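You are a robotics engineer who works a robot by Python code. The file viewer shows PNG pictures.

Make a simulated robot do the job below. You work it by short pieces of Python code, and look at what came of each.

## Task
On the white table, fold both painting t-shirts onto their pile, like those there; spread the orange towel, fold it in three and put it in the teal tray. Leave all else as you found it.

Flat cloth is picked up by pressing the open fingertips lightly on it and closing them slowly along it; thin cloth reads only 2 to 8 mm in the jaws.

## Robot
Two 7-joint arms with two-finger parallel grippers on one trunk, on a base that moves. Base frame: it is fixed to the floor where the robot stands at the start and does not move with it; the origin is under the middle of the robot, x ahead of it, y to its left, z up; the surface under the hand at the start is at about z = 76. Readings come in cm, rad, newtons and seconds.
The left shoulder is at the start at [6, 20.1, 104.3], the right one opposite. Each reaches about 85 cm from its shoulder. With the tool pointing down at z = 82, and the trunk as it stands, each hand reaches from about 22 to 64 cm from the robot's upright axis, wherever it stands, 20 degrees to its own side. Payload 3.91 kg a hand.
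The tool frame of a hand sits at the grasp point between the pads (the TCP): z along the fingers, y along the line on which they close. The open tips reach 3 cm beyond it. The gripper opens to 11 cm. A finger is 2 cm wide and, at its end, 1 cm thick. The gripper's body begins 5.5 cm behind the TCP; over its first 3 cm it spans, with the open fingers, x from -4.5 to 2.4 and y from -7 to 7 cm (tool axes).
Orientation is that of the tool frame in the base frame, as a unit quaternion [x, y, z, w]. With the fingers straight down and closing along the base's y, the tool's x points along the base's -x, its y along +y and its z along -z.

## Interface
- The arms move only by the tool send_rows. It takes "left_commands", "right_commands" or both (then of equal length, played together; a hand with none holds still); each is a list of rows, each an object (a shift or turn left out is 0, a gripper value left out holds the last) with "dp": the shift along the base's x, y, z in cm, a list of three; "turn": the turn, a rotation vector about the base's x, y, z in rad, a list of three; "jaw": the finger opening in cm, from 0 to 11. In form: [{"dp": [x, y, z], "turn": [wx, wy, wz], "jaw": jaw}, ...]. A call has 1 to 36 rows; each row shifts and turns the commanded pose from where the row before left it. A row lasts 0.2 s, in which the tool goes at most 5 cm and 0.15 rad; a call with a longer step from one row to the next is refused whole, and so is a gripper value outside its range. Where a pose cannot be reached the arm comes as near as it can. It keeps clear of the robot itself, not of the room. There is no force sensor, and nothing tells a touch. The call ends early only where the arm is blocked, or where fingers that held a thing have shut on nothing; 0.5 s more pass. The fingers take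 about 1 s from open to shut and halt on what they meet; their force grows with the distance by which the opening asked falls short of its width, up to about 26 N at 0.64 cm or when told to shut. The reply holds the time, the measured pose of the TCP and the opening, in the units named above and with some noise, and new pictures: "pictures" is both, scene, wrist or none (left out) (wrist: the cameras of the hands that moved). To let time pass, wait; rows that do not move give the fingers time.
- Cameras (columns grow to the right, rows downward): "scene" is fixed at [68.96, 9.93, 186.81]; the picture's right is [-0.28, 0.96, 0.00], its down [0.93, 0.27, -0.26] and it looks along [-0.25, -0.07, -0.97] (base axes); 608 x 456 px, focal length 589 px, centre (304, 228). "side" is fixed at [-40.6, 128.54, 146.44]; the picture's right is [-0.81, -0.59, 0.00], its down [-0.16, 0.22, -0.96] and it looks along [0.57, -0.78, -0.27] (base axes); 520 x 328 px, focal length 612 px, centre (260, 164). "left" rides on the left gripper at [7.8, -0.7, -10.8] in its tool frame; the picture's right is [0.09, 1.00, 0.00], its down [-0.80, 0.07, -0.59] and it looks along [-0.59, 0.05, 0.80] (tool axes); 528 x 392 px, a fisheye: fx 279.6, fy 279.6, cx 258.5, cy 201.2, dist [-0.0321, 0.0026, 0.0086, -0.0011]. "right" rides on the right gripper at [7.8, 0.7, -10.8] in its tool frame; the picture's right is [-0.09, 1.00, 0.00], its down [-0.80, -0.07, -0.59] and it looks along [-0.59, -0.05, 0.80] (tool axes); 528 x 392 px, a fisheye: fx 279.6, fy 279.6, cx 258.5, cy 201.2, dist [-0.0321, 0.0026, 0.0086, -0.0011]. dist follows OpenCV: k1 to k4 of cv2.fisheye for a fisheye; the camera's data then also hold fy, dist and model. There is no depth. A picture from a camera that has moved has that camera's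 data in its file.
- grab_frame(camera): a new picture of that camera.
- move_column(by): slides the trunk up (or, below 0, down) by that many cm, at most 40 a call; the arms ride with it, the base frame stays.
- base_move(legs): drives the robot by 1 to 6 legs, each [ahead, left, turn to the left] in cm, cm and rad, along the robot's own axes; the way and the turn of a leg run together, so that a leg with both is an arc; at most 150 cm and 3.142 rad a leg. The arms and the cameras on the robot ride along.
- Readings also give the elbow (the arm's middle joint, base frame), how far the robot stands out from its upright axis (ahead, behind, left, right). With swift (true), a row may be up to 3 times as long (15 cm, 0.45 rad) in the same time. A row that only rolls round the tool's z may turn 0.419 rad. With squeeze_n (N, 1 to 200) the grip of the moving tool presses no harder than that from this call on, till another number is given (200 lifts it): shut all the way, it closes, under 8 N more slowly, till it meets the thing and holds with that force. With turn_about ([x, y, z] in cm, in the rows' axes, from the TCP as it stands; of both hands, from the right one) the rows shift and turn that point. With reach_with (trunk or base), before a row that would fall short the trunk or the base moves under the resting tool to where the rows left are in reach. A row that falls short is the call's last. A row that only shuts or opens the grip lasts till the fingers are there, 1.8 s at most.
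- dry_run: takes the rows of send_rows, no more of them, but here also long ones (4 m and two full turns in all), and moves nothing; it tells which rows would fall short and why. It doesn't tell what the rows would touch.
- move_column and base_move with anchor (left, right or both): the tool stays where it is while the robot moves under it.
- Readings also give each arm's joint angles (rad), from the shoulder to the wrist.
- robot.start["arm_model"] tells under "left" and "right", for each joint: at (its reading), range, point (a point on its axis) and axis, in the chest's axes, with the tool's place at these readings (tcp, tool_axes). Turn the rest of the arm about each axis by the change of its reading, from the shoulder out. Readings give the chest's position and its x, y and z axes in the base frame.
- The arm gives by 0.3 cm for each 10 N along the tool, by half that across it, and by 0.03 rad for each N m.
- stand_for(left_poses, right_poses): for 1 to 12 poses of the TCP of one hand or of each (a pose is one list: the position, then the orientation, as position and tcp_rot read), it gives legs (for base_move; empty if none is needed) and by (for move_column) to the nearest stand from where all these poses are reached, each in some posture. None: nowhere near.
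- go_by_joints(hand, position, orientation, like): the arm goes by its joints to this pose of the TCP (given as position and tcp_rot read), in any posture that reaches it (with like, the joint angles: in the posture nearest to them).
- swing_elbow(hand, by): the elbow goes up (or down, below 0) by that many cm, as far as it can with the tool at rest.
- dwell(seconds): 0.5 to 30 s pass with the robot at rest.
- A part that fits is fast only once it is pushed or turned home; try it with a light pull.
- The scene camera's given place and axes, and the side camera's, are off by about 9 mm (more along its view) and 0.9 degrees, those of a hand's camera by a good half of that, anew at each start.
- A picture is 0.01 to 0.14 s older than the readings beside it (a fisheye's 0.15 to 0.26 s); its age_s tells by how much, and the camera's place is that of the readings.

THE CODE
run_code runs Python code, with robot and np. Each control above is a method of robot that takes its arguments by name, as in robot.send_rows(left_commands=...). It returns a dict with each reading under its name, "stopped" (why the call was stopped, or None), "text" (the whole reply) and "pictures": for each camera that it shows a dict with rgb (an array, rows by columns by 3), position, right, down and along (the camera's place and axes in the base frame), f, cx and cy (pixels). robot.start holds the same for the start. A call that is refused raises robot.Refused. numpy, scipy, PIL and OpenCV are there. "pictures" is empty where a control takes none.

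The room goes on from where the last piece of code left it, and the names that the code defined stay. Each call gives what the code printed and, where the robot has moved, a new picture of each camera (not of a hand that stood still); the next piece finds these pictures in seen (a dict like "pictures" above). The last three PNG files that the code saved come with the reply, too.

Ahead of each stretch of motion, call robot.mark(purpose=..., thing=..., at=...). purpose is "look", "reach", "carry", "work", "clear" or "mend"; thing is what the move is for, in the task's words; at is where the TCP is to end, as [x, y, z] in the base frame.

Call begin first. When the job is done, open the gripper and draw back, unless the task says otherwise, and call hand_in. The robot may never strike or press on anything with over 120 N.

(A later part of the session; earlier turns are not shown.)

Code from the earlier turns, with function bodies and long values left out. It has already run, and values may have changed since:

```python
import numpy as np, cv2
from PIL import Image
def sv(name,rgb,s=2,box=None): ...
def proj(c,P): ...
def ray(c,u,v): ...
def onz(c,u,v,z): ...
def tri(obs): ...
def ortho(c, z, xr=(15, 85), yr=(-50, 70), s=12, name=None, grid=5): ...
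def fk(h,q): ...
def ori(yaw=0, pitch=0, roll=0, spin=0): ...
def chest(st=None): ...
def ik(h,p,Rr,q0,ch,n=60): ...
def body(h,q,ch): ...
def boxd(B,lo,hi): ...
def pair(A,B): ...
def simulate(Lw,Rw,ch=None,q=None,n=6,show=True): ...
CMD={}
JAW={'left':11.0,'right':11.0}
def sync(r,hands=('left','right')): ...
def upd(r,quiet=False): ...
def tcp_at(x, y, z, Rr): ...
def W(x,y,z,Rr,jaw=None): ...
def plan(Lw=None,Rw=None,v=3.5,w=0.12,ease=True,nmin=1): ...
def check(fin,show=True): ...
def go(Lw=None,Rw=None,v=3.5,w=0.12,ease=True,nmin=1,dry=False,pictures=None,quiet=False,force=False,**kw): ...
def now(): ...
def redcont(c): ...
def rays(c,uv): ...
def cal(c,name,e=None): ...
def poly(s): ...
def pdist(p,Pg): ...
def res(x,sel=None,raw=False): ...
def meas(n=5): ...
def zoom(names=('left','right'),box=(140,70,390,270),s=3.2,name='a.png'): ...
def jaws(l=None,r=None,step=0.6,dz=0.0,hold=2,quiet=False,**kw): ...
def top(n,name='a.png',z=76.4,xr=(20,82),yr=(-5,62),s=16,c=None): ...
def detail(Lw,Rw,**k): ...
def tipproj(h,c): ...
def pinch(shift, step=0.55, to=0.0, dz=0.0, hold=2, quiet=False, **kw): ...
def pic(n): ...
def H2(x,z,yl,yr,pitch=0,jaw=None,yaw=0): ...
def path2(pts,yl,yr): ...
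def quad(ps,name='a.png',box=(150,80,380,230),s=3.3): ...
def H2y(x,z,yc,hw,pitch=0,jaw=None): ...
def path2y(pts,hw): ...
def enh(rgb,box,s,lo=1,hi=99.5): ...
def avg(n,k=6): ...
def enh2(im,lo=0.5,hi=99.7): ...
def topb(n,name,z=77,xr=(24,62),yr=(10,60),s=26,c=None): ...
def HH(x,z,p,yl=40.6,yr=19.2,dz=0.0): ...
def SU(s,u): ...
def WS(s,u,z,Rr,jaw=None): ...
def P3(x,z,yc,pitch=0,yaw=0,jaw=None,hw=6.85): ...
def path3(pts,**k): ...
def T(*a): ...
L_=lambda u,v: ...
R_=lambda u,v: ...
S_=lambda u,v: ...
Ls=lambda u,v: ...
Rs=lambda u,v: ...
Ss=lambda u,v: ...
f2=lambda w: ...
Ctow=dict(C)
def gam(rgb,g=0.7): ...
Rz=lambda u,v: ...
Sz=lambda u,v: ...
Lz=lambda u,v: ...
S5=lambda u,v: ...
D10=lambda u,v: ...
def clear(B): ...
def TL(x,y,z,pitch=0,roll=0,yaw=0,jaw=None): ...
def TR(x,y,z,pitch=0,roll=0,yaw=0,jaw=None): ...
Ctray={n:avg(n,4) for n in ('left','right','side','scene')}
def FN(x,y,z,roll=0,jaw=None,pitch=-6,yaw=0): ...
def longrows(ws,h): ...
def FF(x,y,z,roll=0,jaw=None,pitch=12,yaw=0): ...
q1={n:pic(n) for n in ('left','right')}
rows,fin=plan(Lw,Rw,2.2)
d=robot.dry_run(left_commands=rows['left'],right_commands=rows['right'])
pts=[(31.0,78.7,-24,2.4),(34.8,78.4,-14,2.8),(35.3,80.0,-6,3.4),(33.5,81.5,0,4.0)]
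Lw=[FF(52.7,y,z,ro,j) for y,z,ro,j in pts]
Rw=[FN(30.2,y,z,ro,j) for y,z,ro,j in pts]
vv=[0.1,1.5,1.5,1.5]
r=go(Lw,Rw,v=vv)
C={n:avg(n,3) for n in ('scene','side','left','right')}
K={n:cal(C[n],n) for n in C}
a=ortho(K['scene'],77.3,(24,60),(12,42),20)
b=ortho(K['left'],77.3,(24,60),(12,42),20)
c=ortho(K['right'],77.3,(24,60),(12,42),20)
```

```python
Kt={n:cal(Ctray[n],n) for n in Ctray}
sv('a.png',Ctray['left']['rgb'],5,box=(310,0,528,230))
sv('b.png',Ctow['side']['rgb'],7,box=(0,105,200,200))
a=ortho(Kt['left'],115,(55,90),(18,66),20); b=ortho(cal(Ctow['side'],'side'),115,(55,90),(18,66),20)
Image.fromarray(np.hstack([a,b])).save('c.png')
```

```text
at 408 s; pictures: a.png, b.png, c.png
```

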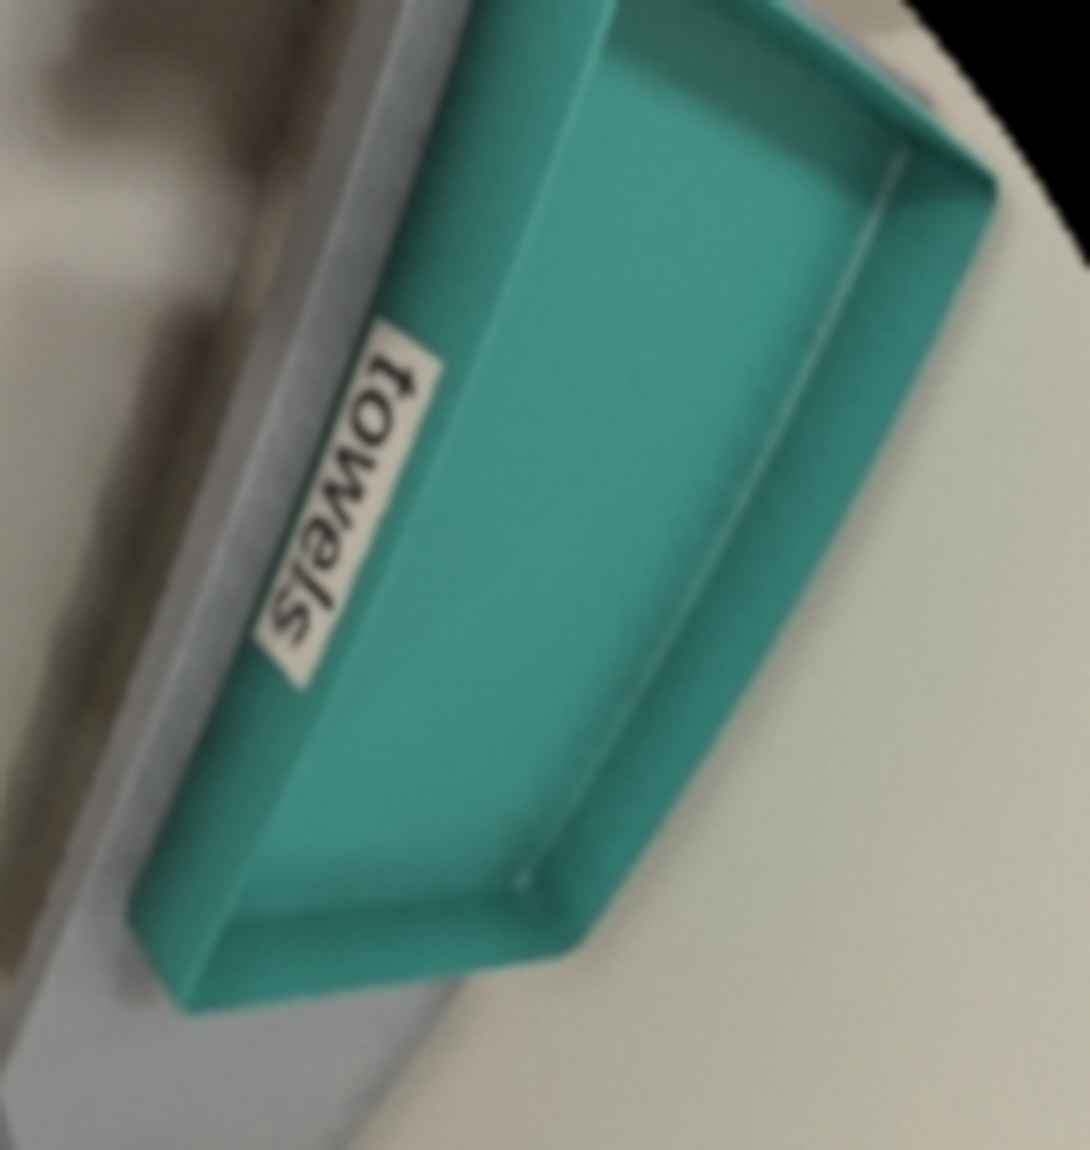

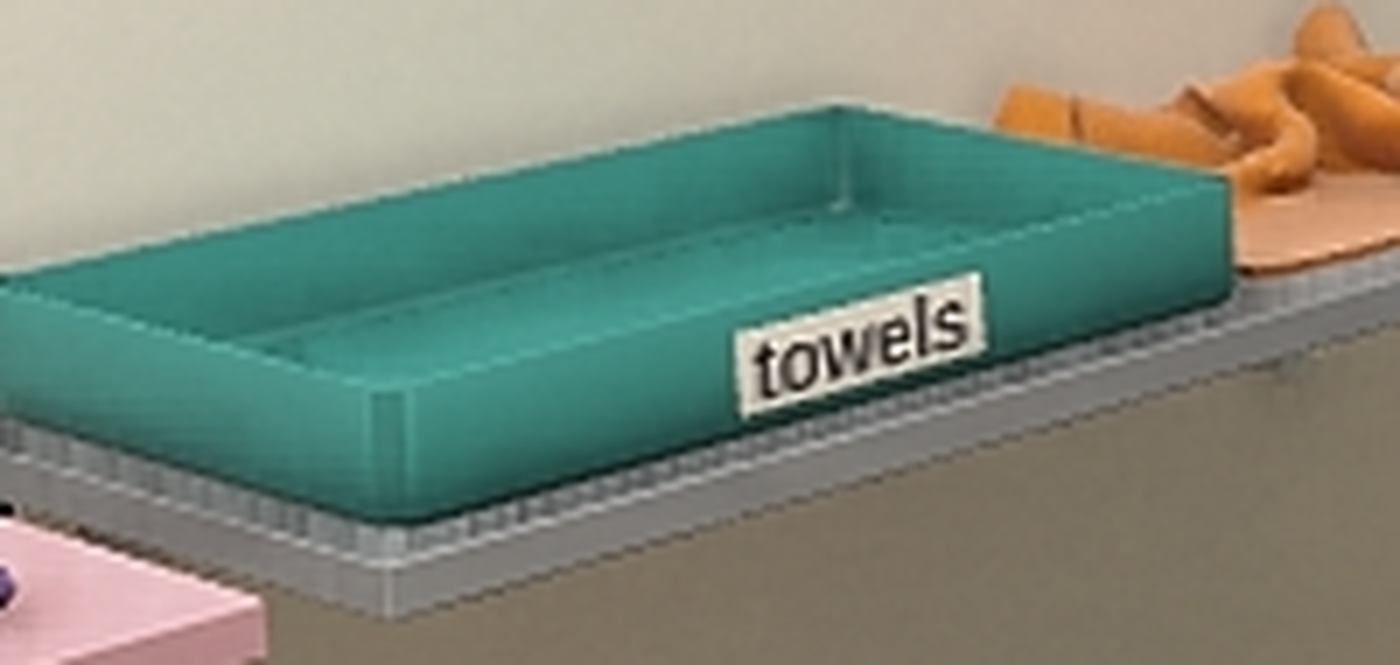

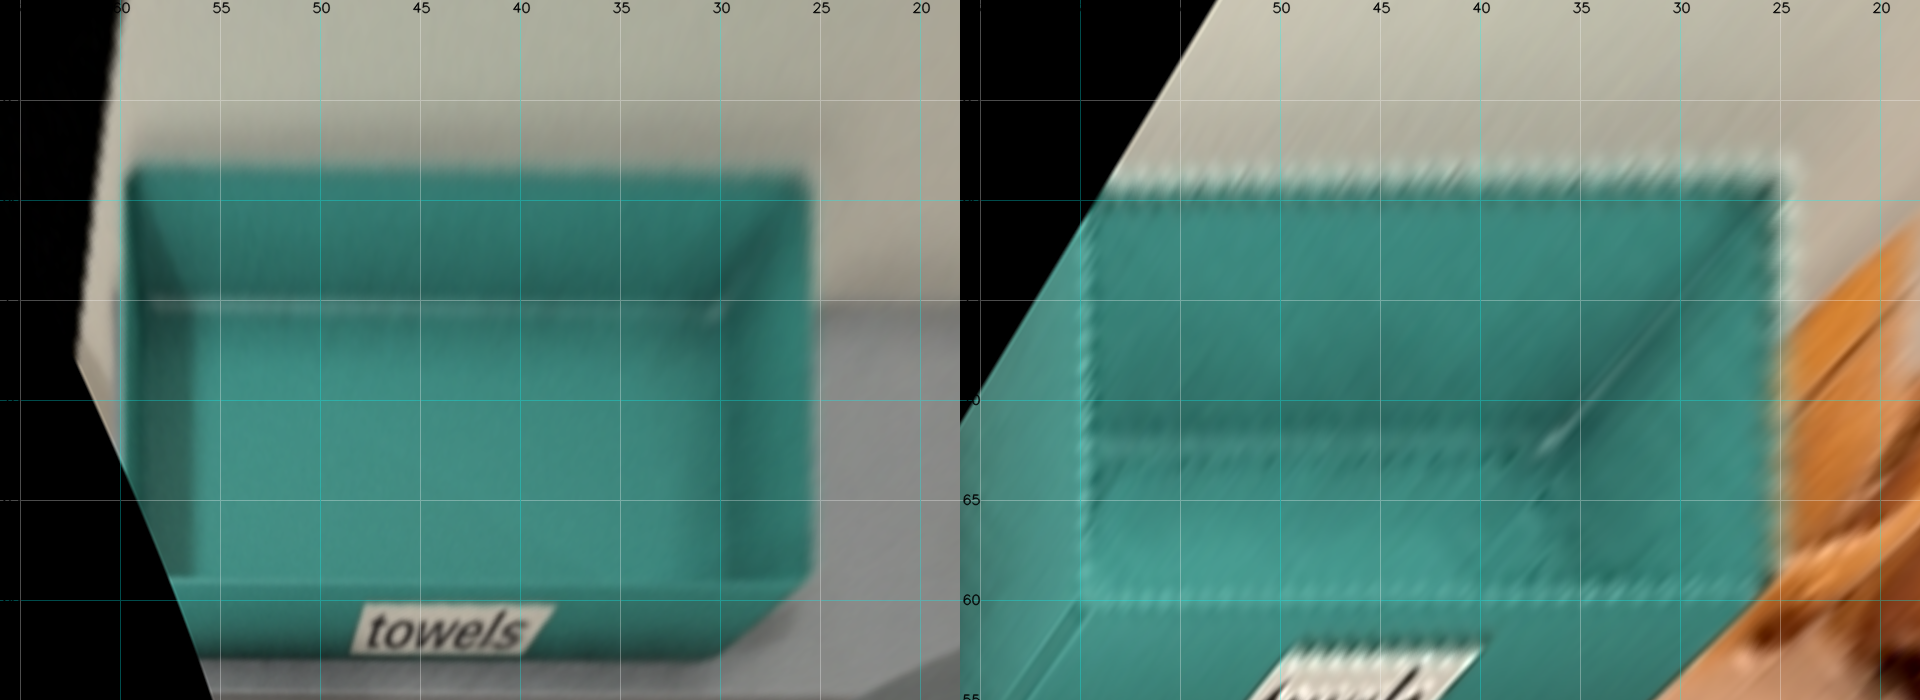

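```python
def G(x,y,z,yaw=0,pitch=0,jaw=None,rl=0,rr=0,hw=9.5):
    a=np.radians(yaw); d=np.array([-np.sin(a),np.cos(a),0])*hw; c=np.array([x,y,z],float)
    A=ori(spin=-90,pitch=pitch,roll=0,yaw=0); B=ori(spin=90,pitch=pitch,roll=0,yaw=0)
    A=ori(spin=-90,pitch=pitch,roll=-rl,yaw=yaw); B=ori(spin=90,pitch=pitch,roll=rr,yaw=yaw)
    return (c+d-3*A.as_matrix()[:,2],A,jaw),(c-d-3*B.as_matrix()[:,2],B,jaw)
def pathG(pts,**k):
    a=[G(*p,**k) for p in pts]; return [x[0] for x in a],[x[1] for x in a]
def safe(Lw,Rw,v,**k):
    rows,fin=plan(Lw,Rw,v,**k); mn=check(fin); d=robot.dry_run(**{h+'_commands':x[:36] for h,x in rows.items()}); print(d['text'])
    return 'every row is in reach' in d['text']
Lw,Rw=pathG([(41.5,32.15,79.3,-90,10,4.4,-4,0),(41.5,32.1,76.7,-90,10,4.4,-4,0)],hw=9.8)
print(Lw[-1][0],Rw[-1][0],Lw[-1][1].as_matrix()[:,2].round(2))
assert safe(Lw,Rw,[1.8,1.1])
robot.mark(purpose='reach',thing='orange towel (folded), long edge',at=[51.1,32.6,79.7])
r=go(Lw,Rw,v=[1.8,1.1])
q0={n:pic(n) for n in ('left','right')}
quad([q0],'a.png',box=(130,60,400,260),s=2.9)
sv('c.png',avg('side',3)['rgb'],7,box=(150,230,310,328))
```

```text
[51.09390985 32.62094453 79.64722643] [31.7        32.62094453 79.65442326] [ 0.07 -0.17 -0.98]
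rows 6 {'l_ikerr': 0.0, 'lshelf': 6.5, 'ltable': 7.5, 'r_ikerr': 0.0, 'rtable': 7.7, 'pair': 6.9}
every row is in reach
rows 6 {'l_ikerr': 0.0, 'lshelf': 6.5, 'ltable': 7.5, 'r_ikerr': 0.0, 'rtable': 7.7, 'pair': 6.9}
t 409.8 stopped: None base [1.13, 26.02, -0.001] chest z 113.77
  left [51.13 32.72 79.66] err [0.04 0.1  0.01] ang 0.006 jaw 4.4 elb [38.0, 58.4, 118.6] q [0.312, 1.309, 0.586, 1.569, -1.358, 0.747, -2.084]
  right [31.72 32.65 79.82] err [0.02 0.03 0.17] ang 0.004 jaw 4.37 elb [31.6, 23.2, 128.5] q [-0.712, 1.339, 0.063, 1.756, -0.857, 0.604, 1.581]
at 410 s; pictures: scene, right, left, side, a.png, c.png
```

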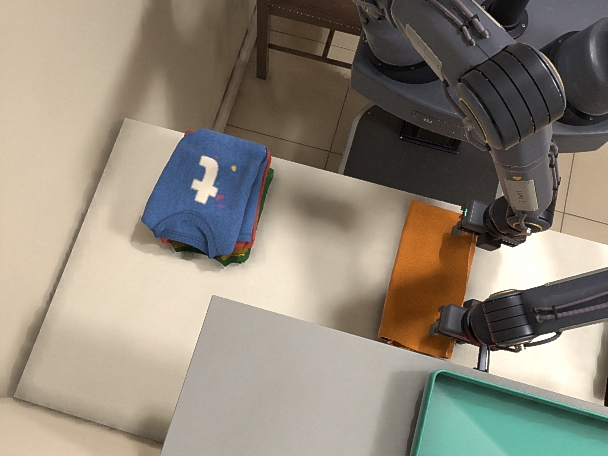

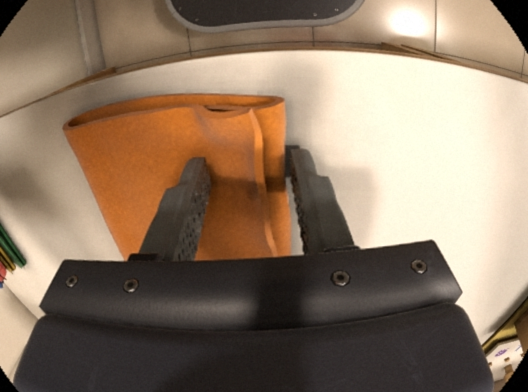

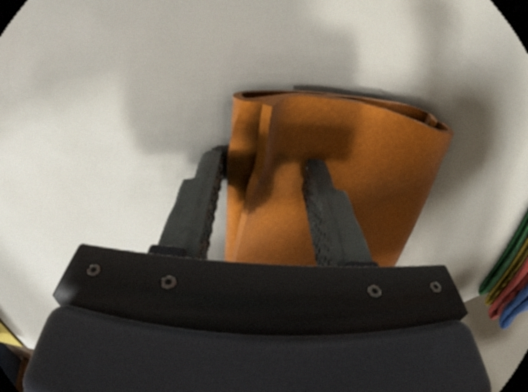

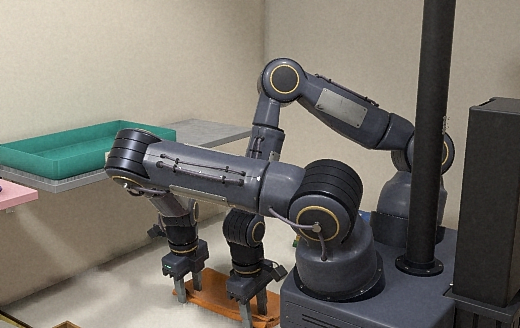

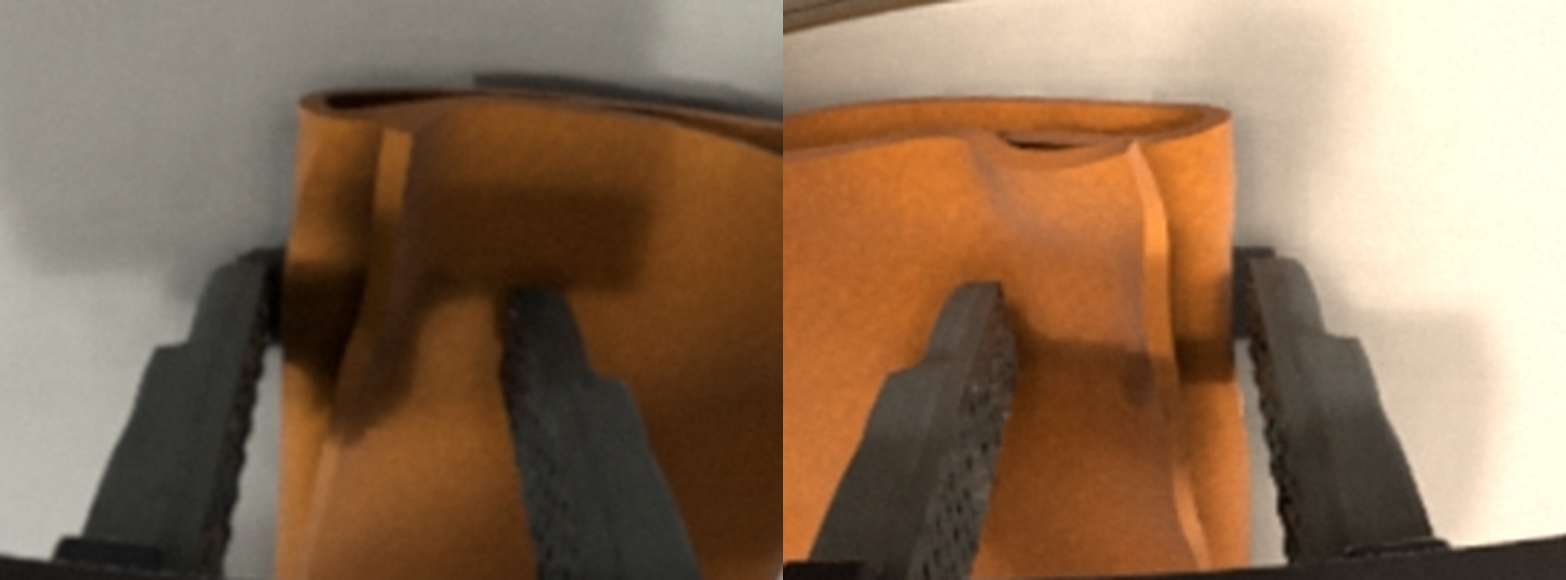

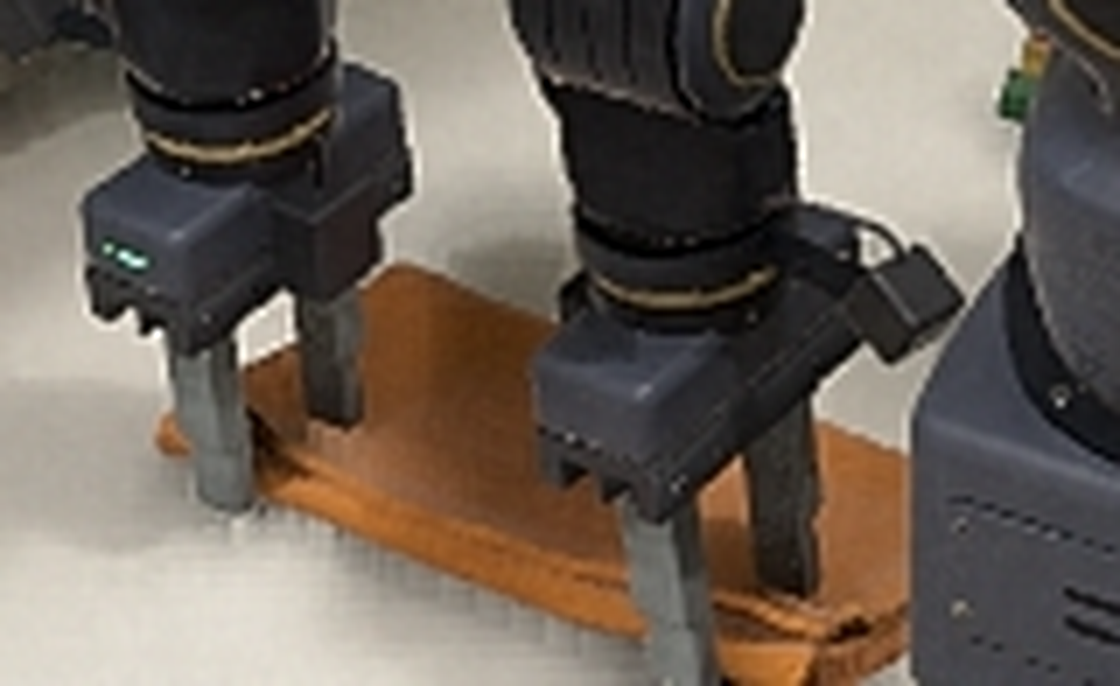

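```python
def rowsP(dz):
    js=np.linspace(4.4,0,9)[1:]
    rows=[{'jaw':float(j),'dp':[0,0,0]} for j in js]+[{'dp':[0,0,0]} for _ in range(2)]
    rows[0]['dp']=[0,0,dz]
    for i in range(1,7): rows[i]['dp']=[0,-0.21,0.02]
    return rows
a={'left':rowsP(-0.2),'right':rowsP(-0.12)}
r=robot.send_rows(left_commands=a['left'],right_commands=a['right'])
for h in a: CMD[h]=(CMD[h][0]+np.sum([q['dp'] for q in a[h]],0),CMD[h][1]); JAW[h]=0.0
upd(r)
if r['stopped']: print(r['text']); sync(r); JAW['left']=float(r['left_opening']); JAW['right']=float(r['right_opening'])
q1={n:pic(n) for n in ('left','right')}
quad([q1],'a.png',box=(130,60,400,260),s=2.9)
sv('c.png',avg('side',3)['rgb'],7,box=(150,230,310,328))
```

```text
t 412.2 stopped: None base [1.13, 26.02, -0.001] chest z 113.56
  left [51.09 31.5  79.77] err [-0.    0.14  0.2 ] ang 0.003 jaw 1.08 elb [38.3, 57.6, 118.2] q [0.29, 1.321, 0.602, 1.562, -1.374, 0.763, -2.054]
  right [31.67 31.45 79.89] err [-0.03  0.09  0.24] ang 0.009 jaw 0.95 elb [31.6, 22.7, 128.8] q [-0.705, 1.318, 0.047, 1.791, -0.866, 0.586, 1.581]
at 412 s; pictures: scene, right, left, side, a.png, c.png
```

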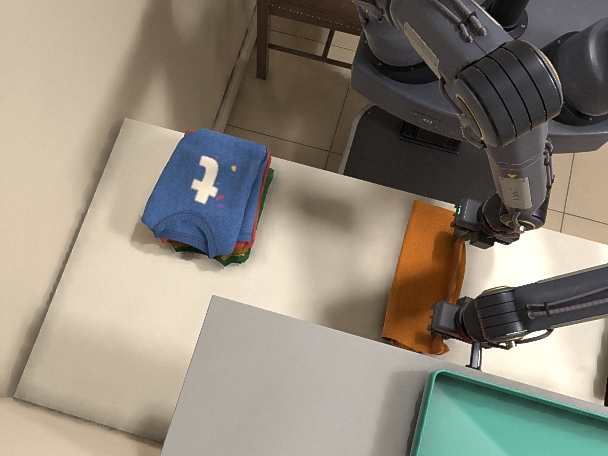

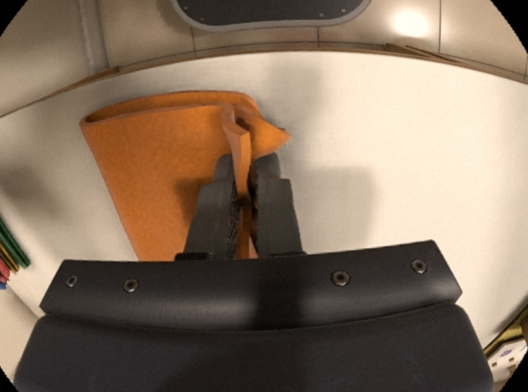

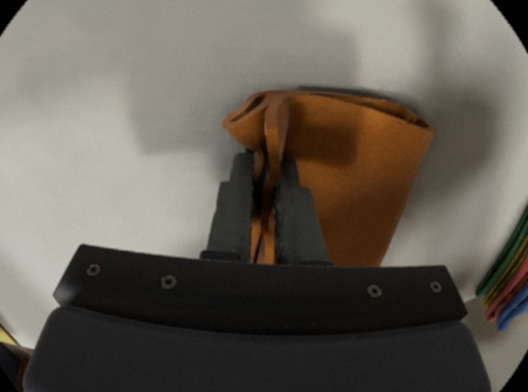

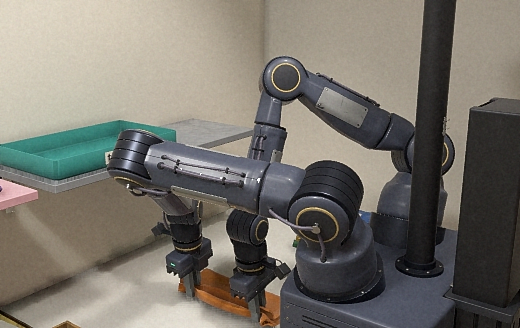

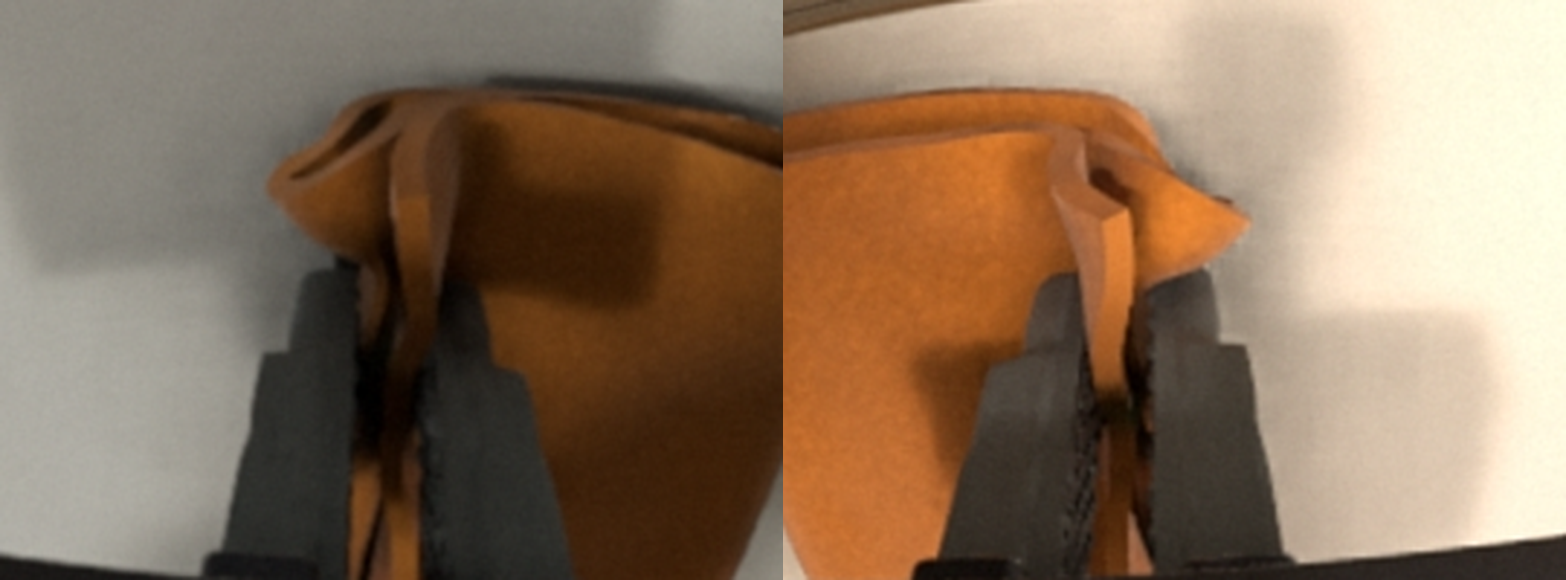

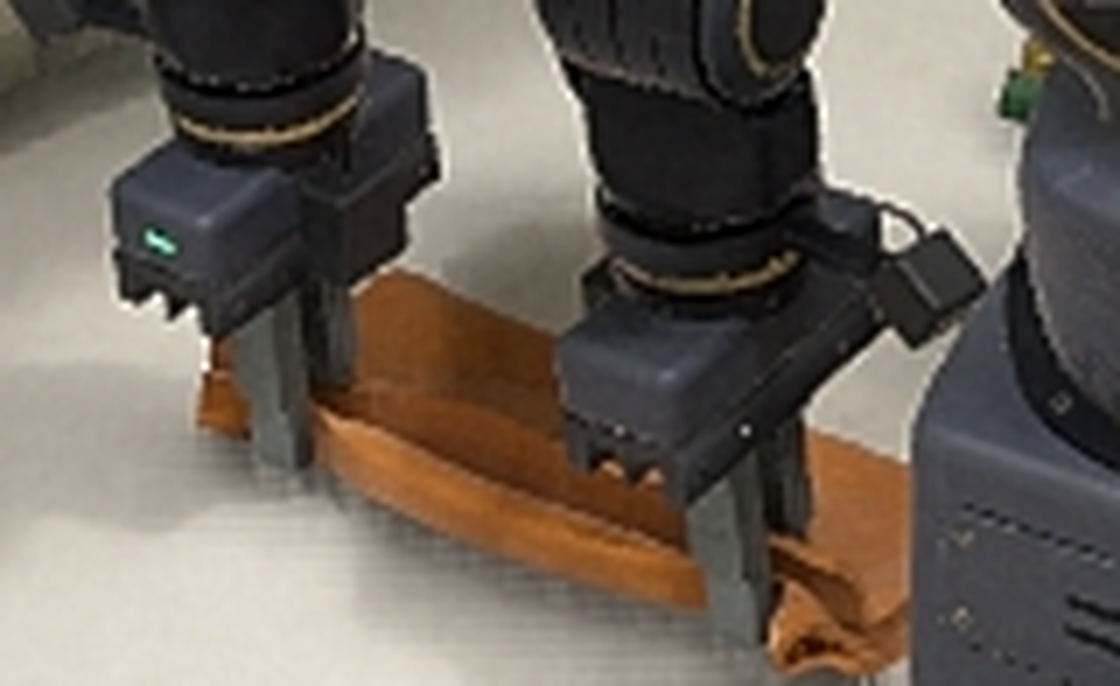

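```python
pts=[(41.4,29.6,81,-90,10,None,-4,0),(40.5,27.5,89,-82,10,None,-4,0),(40,27,100,-52,12,None,-2,0),(42,26.5,114,-20,16,None,0,0),(47,26.2,127.5,0,22,None,0,0)]
Lw,Rw=pathG(pts,hw=9.8)
vv=[2,2.8,3.2,3.2,3.2]
assert safe(Lw,Rw,vv)
robot.mark(purpose='carry',thing='orange towel (folded) to the teal tray',at=[45.9,36,130.3])
r=go(Lw,Rw,v=vv)
C={n:pic(n) for n in ('scene','side','left','right')}
Image.fromarray(np.hstack([np.array(Image.fromarray(gam(C[n]['rgb'],0.8)).resize((792,588),Image.LANCZOS)) for n in ('left','right')])).save('a.png')
sv('c.png',C['side']['rgb'],5,box=(100,40,320,220))
```

```text
rows 22 {'l_ikerr': 0.0, 'lshelf': 1.5, 'ltable': 8.1, 'r_ikerr': 0.0, 'rtable': 8.3, 'pair': 8.0}
every row is in reach
rows 22 {'l_ikerr': 0.0, 'lshelf': 1.5, 'ltable': 8.1, 'r_ikerr': 0.0, 'rtable': 8.3, 'pair': 8.0}
t 417.1 stopped: None base [1.13, 26.02, -0.001] chest z 113.77
  left [ 45.87  36.03 130.21] err [-0.01  0.03 -0.07] ang 0.008 jaw 0.86 elb [16.4, 58.0, 143.9] q [0.096, 0.286, 0.899, 1.47, -0.737, 1.466, -0.794]
  right [ 45.81  16.38 130.46] err [-0.07 -0.02  0.18] ang 0.004 jaw 0.86 elb [14.4, -3.8, 145.3] q [-0.227, 0.241, 0.492, 1.452, -0.625, 1.412, -0.864]
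at 417 s; pictures: scene, right, left, side, a.png, c.png
```

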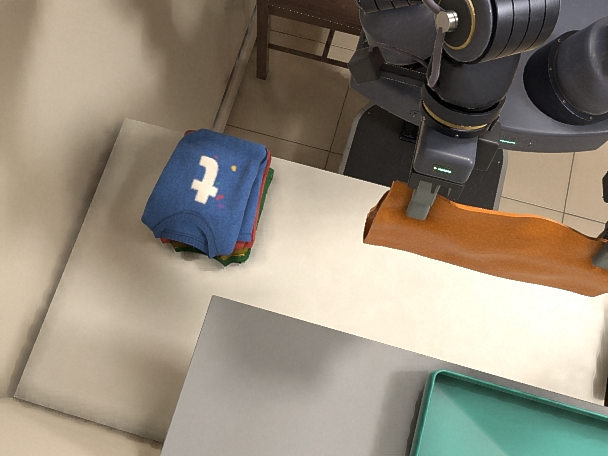

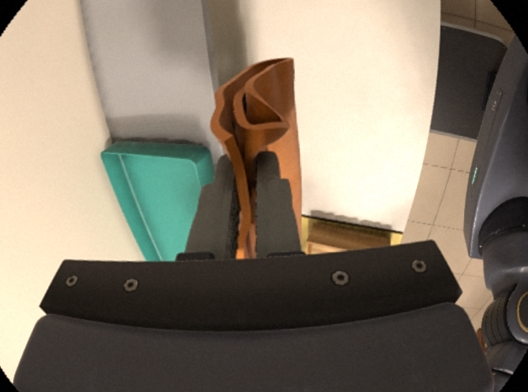

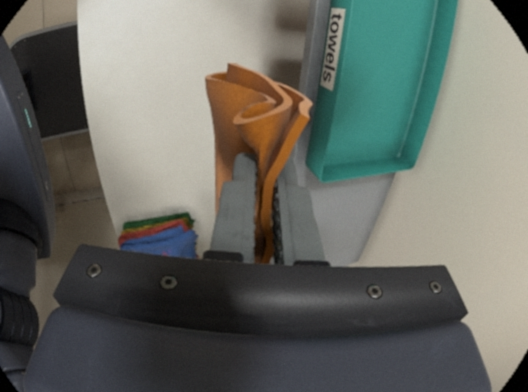

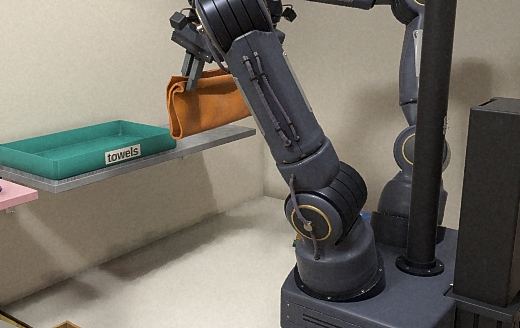

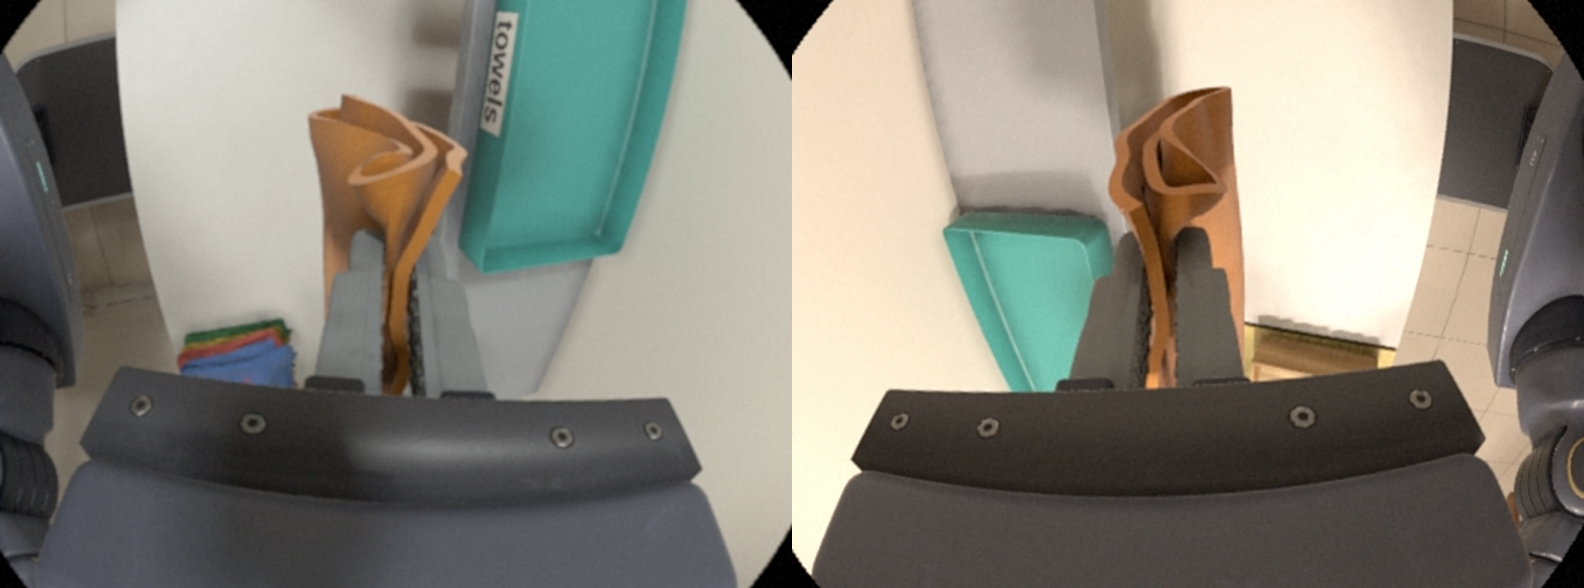

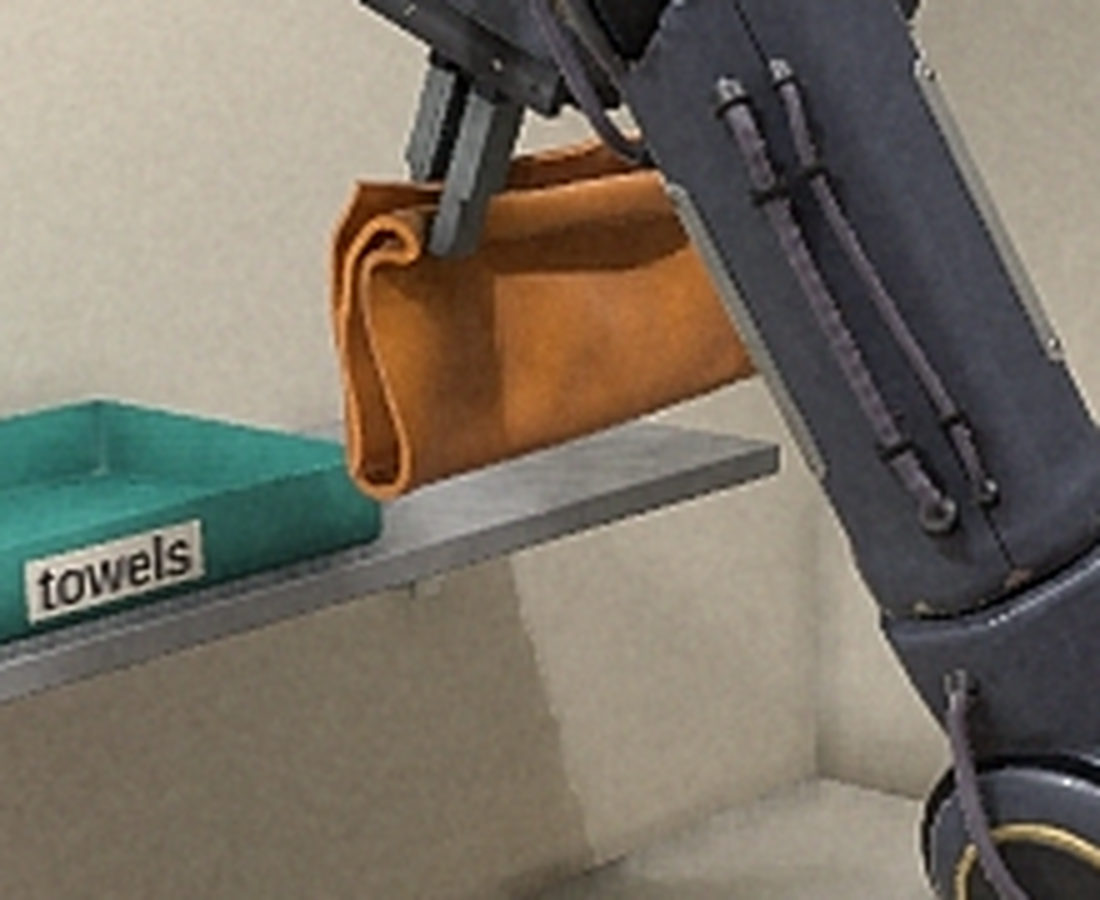

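```python
K={n:cal(C[n],n) for n in C}
print('low L',tri([(K['side'],100+385/5,40+495/5),(K['left'],318/1.5,112/1.5)]))
print('low R',tri([(K['scene'],366,241),(K['right'],(1215-792)/1.5,89/1.5)]))
robot.mark(purpose='carry',thing='orange towel (folded) to the teal tray',at=[48.4,51.8,130.3])
r=robot.base_move(legs=[[2.5,15.8,0]]); sync(r); upd(r)
yc=41.9
pts=[(62,yc,128.3,0,30),(74,yc,126,0,38),(77.6,yc,122.3,0,40),(76.2,yc,120.0,0,38),(72,yc,116.8,0,30),(69,yc,113.6,0,22),(67.9,yc,111.9,0,18)]
Lw,Rw=pathG(pts,hw=9.8)
vv=[3.2,3.0,2,1.6,1.8,1.8,1.4]
safe(Lw,Rw,vv)
```

```text
low L (array([ 46.18,  39.65, 117.54]), [array([ 0.8, -0. ]), array([ 1.4, -1.3])])
low R (array([ 48.81,  12.15, 115.75]), [array([-0.8, -0. ]), array([0.2, 1. ])])
t 419.1 stopped: None base [3.45, 42.08, -0.006] chest z 113.77
  left [ 48.47  52.2  130.2 ] err [0. 0. 0.] ang 0.000 jaw 0.86 elb [19.0, 74.2, 143.9] q [0.094, 0.29, 0.899, 1.468, -0.738, 1.468, -0.794]
  right [ 48.45  32.59 130.4 ] err [0. 0. 0.] ang 0.000 jaw 0.86 elb [17.0, 12.4, 145.2] q [-0.227, 0.243, 0.492, 1.452, -0.627, 1.412, -0.862]
rows 20 {'l_ikerr': 0.0, 'lshelf': 2.6, 'lwall': 3.8, 'r_ikerr': 0.0, 'rshelf': 2.6, 'rwall': 3.8}
every row is in reach
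at 419 s; pictures: scene, right, left, side
```

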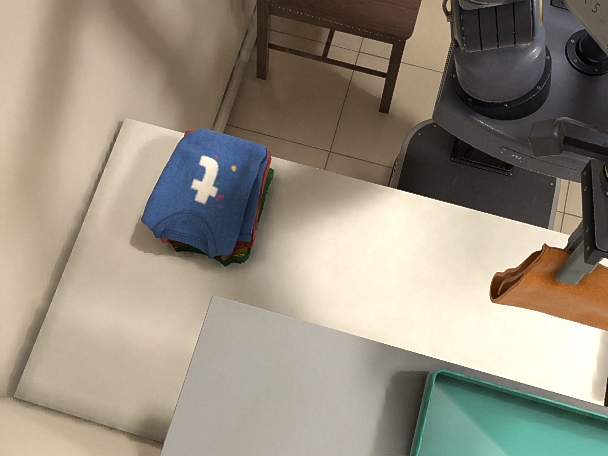

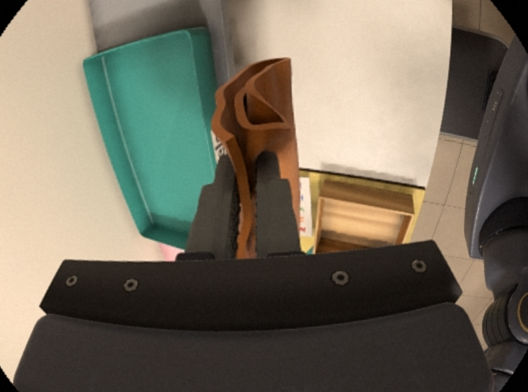

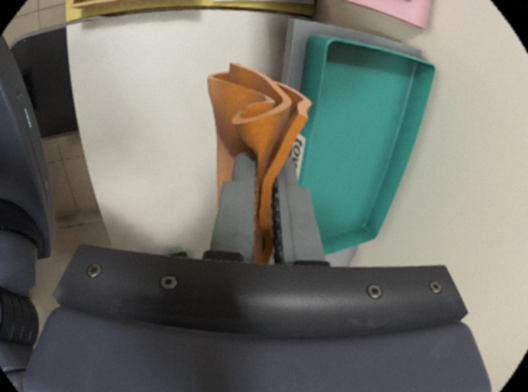

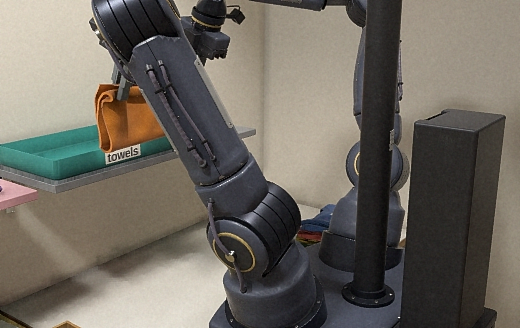

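```python
C={n:avg(n,3) for n in ('left','right')}
K={n:cal(C[n],n) for n in C}
a=ortho(K['left'],114.8,(55,88),(18,66),18); b=ortho(K['right'],114.8,(55,88),(18,66),18)
Image.fromarray(np.hstack([a,b])).save('c.png')
```

```text
at 420 s; pictures: c.png
```

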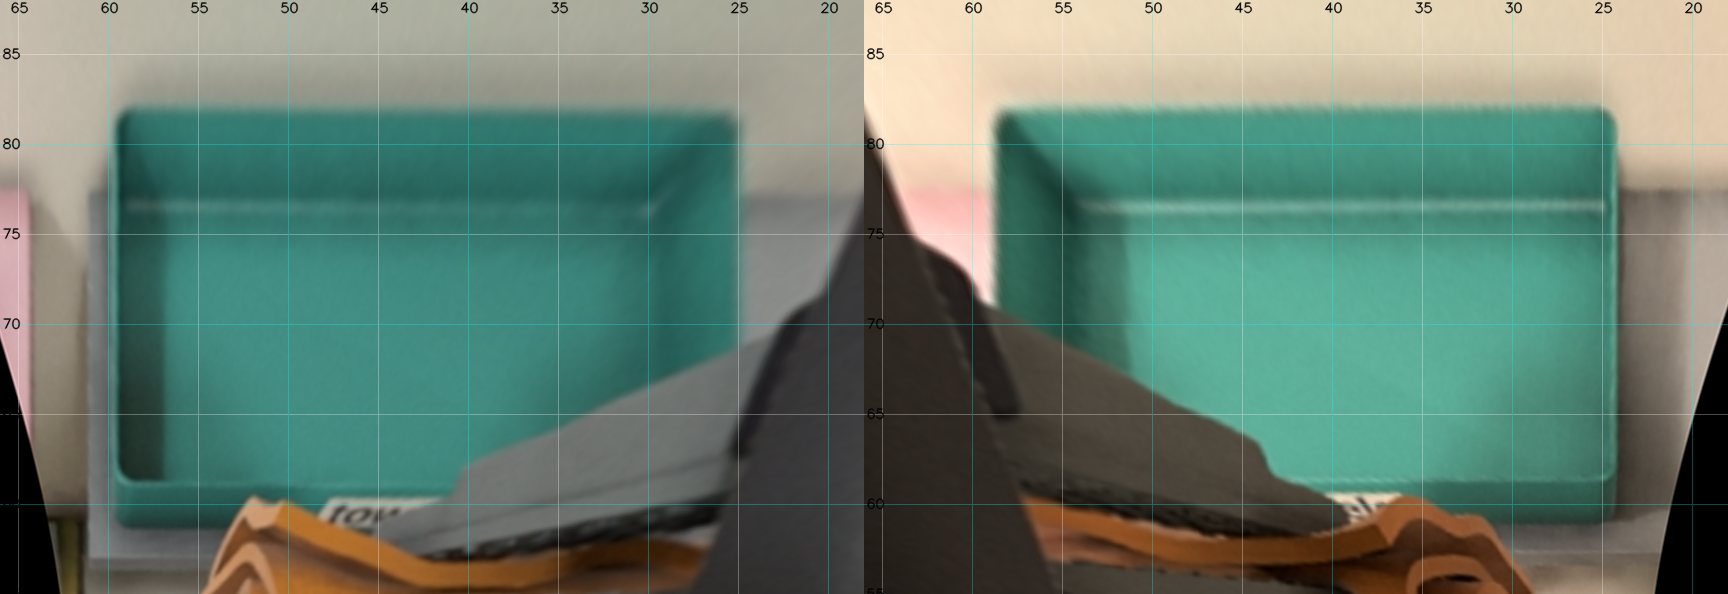

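```python
yc=42.1
Lw,Rw=pathG([(61,yc,129,0,29),(72.5,yc,127,0,36),(76.6,yc,122.8,0,38)],hw=9.8)
vv=[3.2,3.0,2.0]
assert safe(Lw,Rw,vv)
robot.mark(purpose='carry',thing='orange towel (folded) into the teal tray',at=[74.8,51.9,125.2])
r=go(Lw,Rw,v=vv)
C={n:pic(n) for n in ('scene','side','left','right')}
K={n:cal(C[n],n) for n in C}
Image.fromarray(np.hstack([np.array(Image.fromarray(gam(C[n]['rgb'],0.8)).resize((792,588),Image.LANCZOS)) for n in ('left','right')])).save('a.png')
sv('c.png',C['side']['rgb'],6,box=(0,40,200,200))
```

```text
rows 12 {'l_ikerr': 0.0, 'lwall': 4.4, 'r_ikerr': 0.0, 'rwall': 4.4}
every row is in reach
rows 12 {'l_ikerr': 0.0, 'lwall': 4.4, 'r_ikerr': 0.0, 'rwall': 4.4}
t 423.0 stopped: None base [3.45, 42.08, -0.006] chest z 113.72
  left [ 74.73  51.77 125.14] err [-0.02 -0.13 -0.02] ang 0.002 jaw 0.84 elb [35.4, 67.2, 134.7] q [-0.094, 0.885, 0.702, 0.778, -1.166, 1.215, -1.016]
  right [ 74.76  32.23 125.18] err [ 0.01 -0.07  0.02] ang 0.005 jaw 0.84 elb [33.9, 19.3, 136.7] q [-0.216, 0.845, 0.367, 0.756, -0.874, 1.131, -1.093]
at 423 s; pictures: scene, right, left, side, a.png, c.png
```

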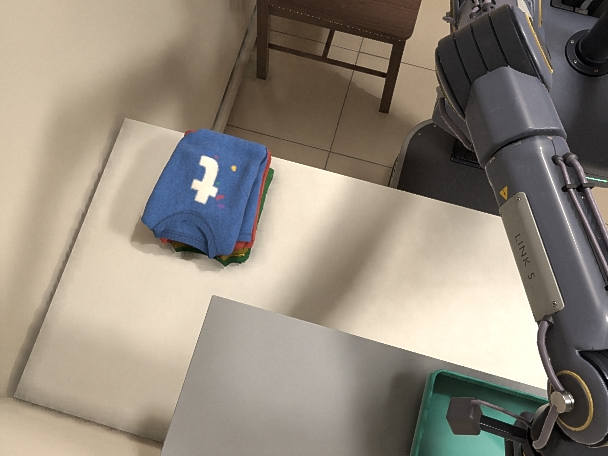

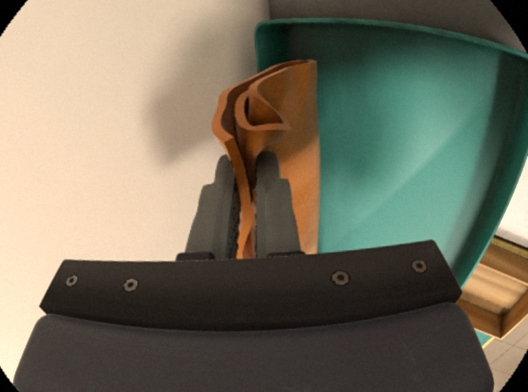

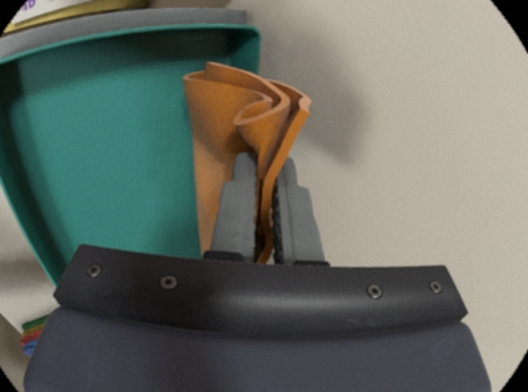

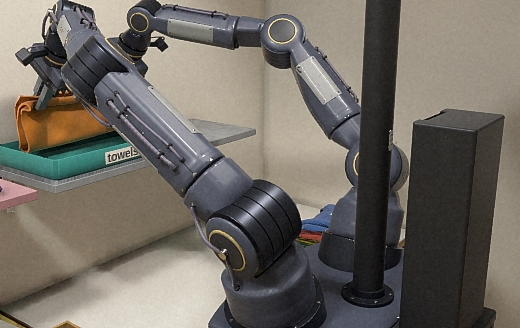

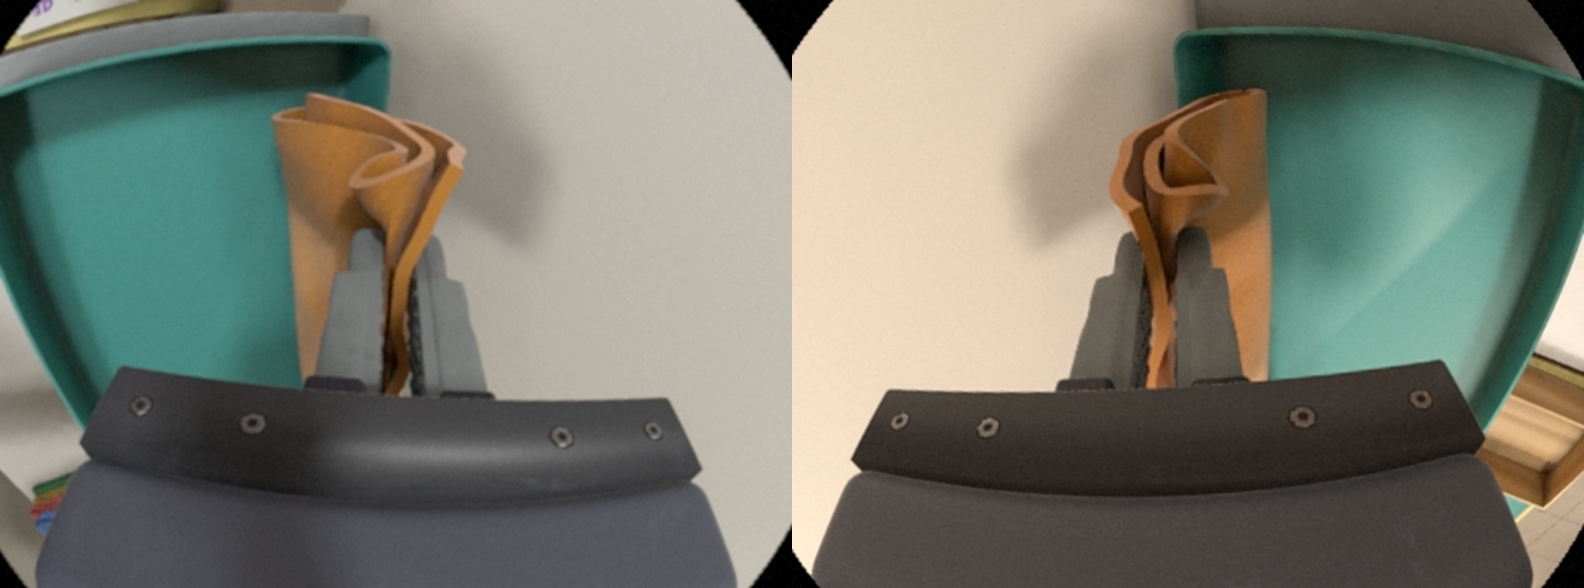

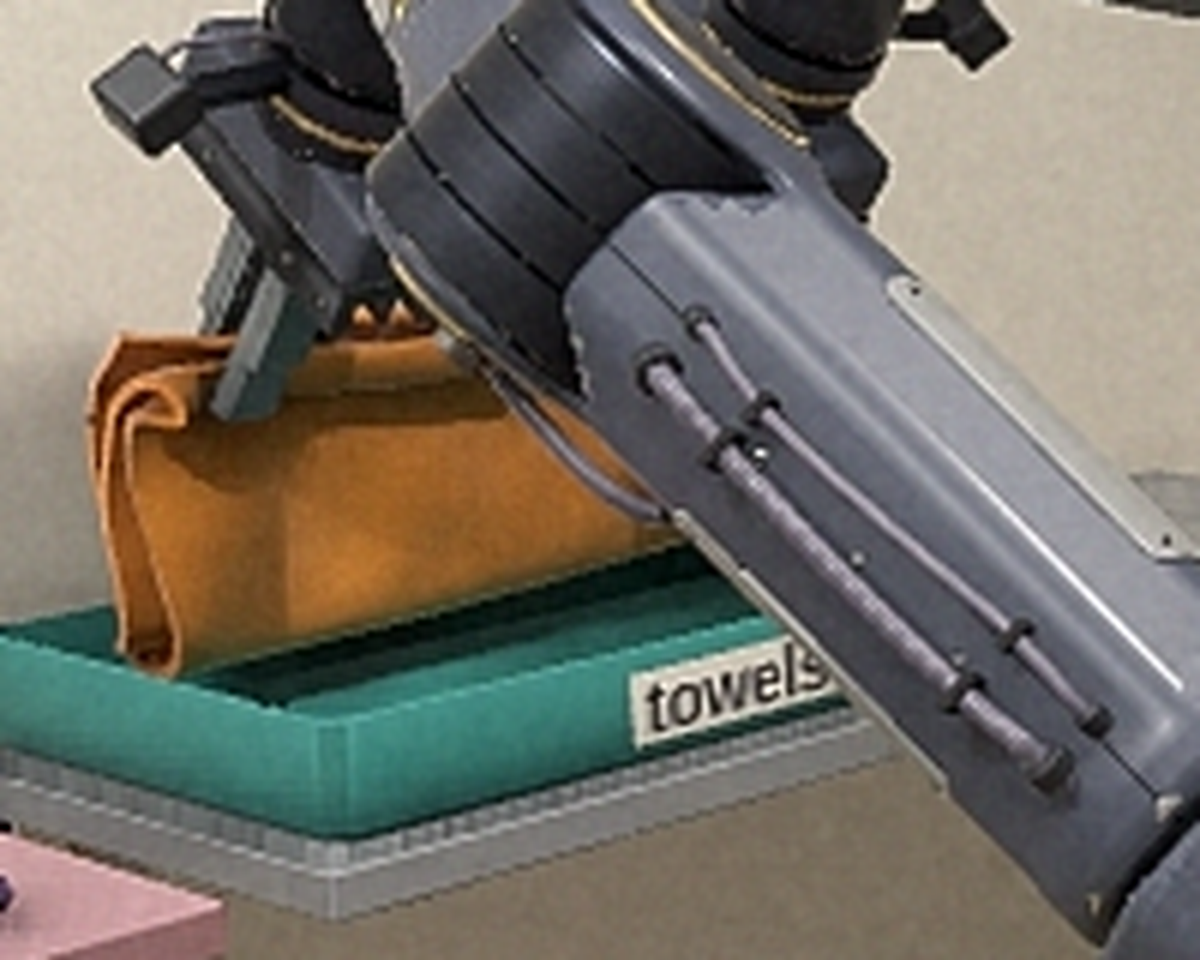

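```python
print('low L',tri([(K['side'],160/6,40+675/6),(K['left'],278/1.5,115/1.5)]))
Lw,Rw=pathG([(77.9,yc,121.0,0,38),(76.0,yc,119.7,0,36),(72.2,yc,117.3,0,30),(69.4,yc,114.4,0,22),(68.3,yc,111.8,0,15)],hw=9.8)
vv=[1.4,1.6,1.8,1.8,1.4]
assert safe(Lw,Rw,vv)
robot.mark(purpose='carry',thing='orange towel (folded) into the teal tray',at=[67.5,51.9,114.7])
r=go(Lw,Rw,v=vv)
C={n:pic(n) for n in ('scene','side','left','right')}
K={n:cal(C[n],n) for n in C}
Image.fromarray(np.hstack([np.array(Image.fromarray(gam(C[n]['rgb'],0.8)).resize((792,588),Image.LANCZOS)) for n in ('left','right')])).save('a.png')
sv('c.png',C['side']['rgb'],6,box=(0,40,200,200))
```

```text
low L (array([ 76.  ,  55.51, 113.15]), [array([ 0.2, -0. ]), array([ 0.2, -0.4])])
rows 11 {'l_ikerr': 0.0, 'lshelf': 2.8, 'lwall': 3.2, 'r_ikerr': 0.0, 'rshelf': 2.8, 'rwall': 3.2}
every row is in reach
rows 11 {'l_ikerr': 0.0, 'lshelf': 2.8, 'lwall': 3.2, 'r_ikerr': 0.0, 'rshelf': 2.8, 'rwall': 3.2}
t 426.4 stopped: None base [3.45, 42.08, -0.006] chest z 113.83
  left [ 67.5   51.79 114.81] err [-0.02 -0.11  0.11] ang 0.007 jaw 0.84 elb [36.0, 69.4, 133.4] q [0.007, 0.906, 0.717, 0.983, -0.997, 1.393, -0.958]
  right [ 67.46  32.26 114.75] err [-0.06 -0.04  0.05] ang 0.003 jaw 0.78 elb [34.4, 17.3, 135.8] q [-0.129, 0.853, 0.405, 0.97, -0.752, 1.304, -1.047]
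at 426 s; pictures: scene, right, left, side, a.png, c.png
```

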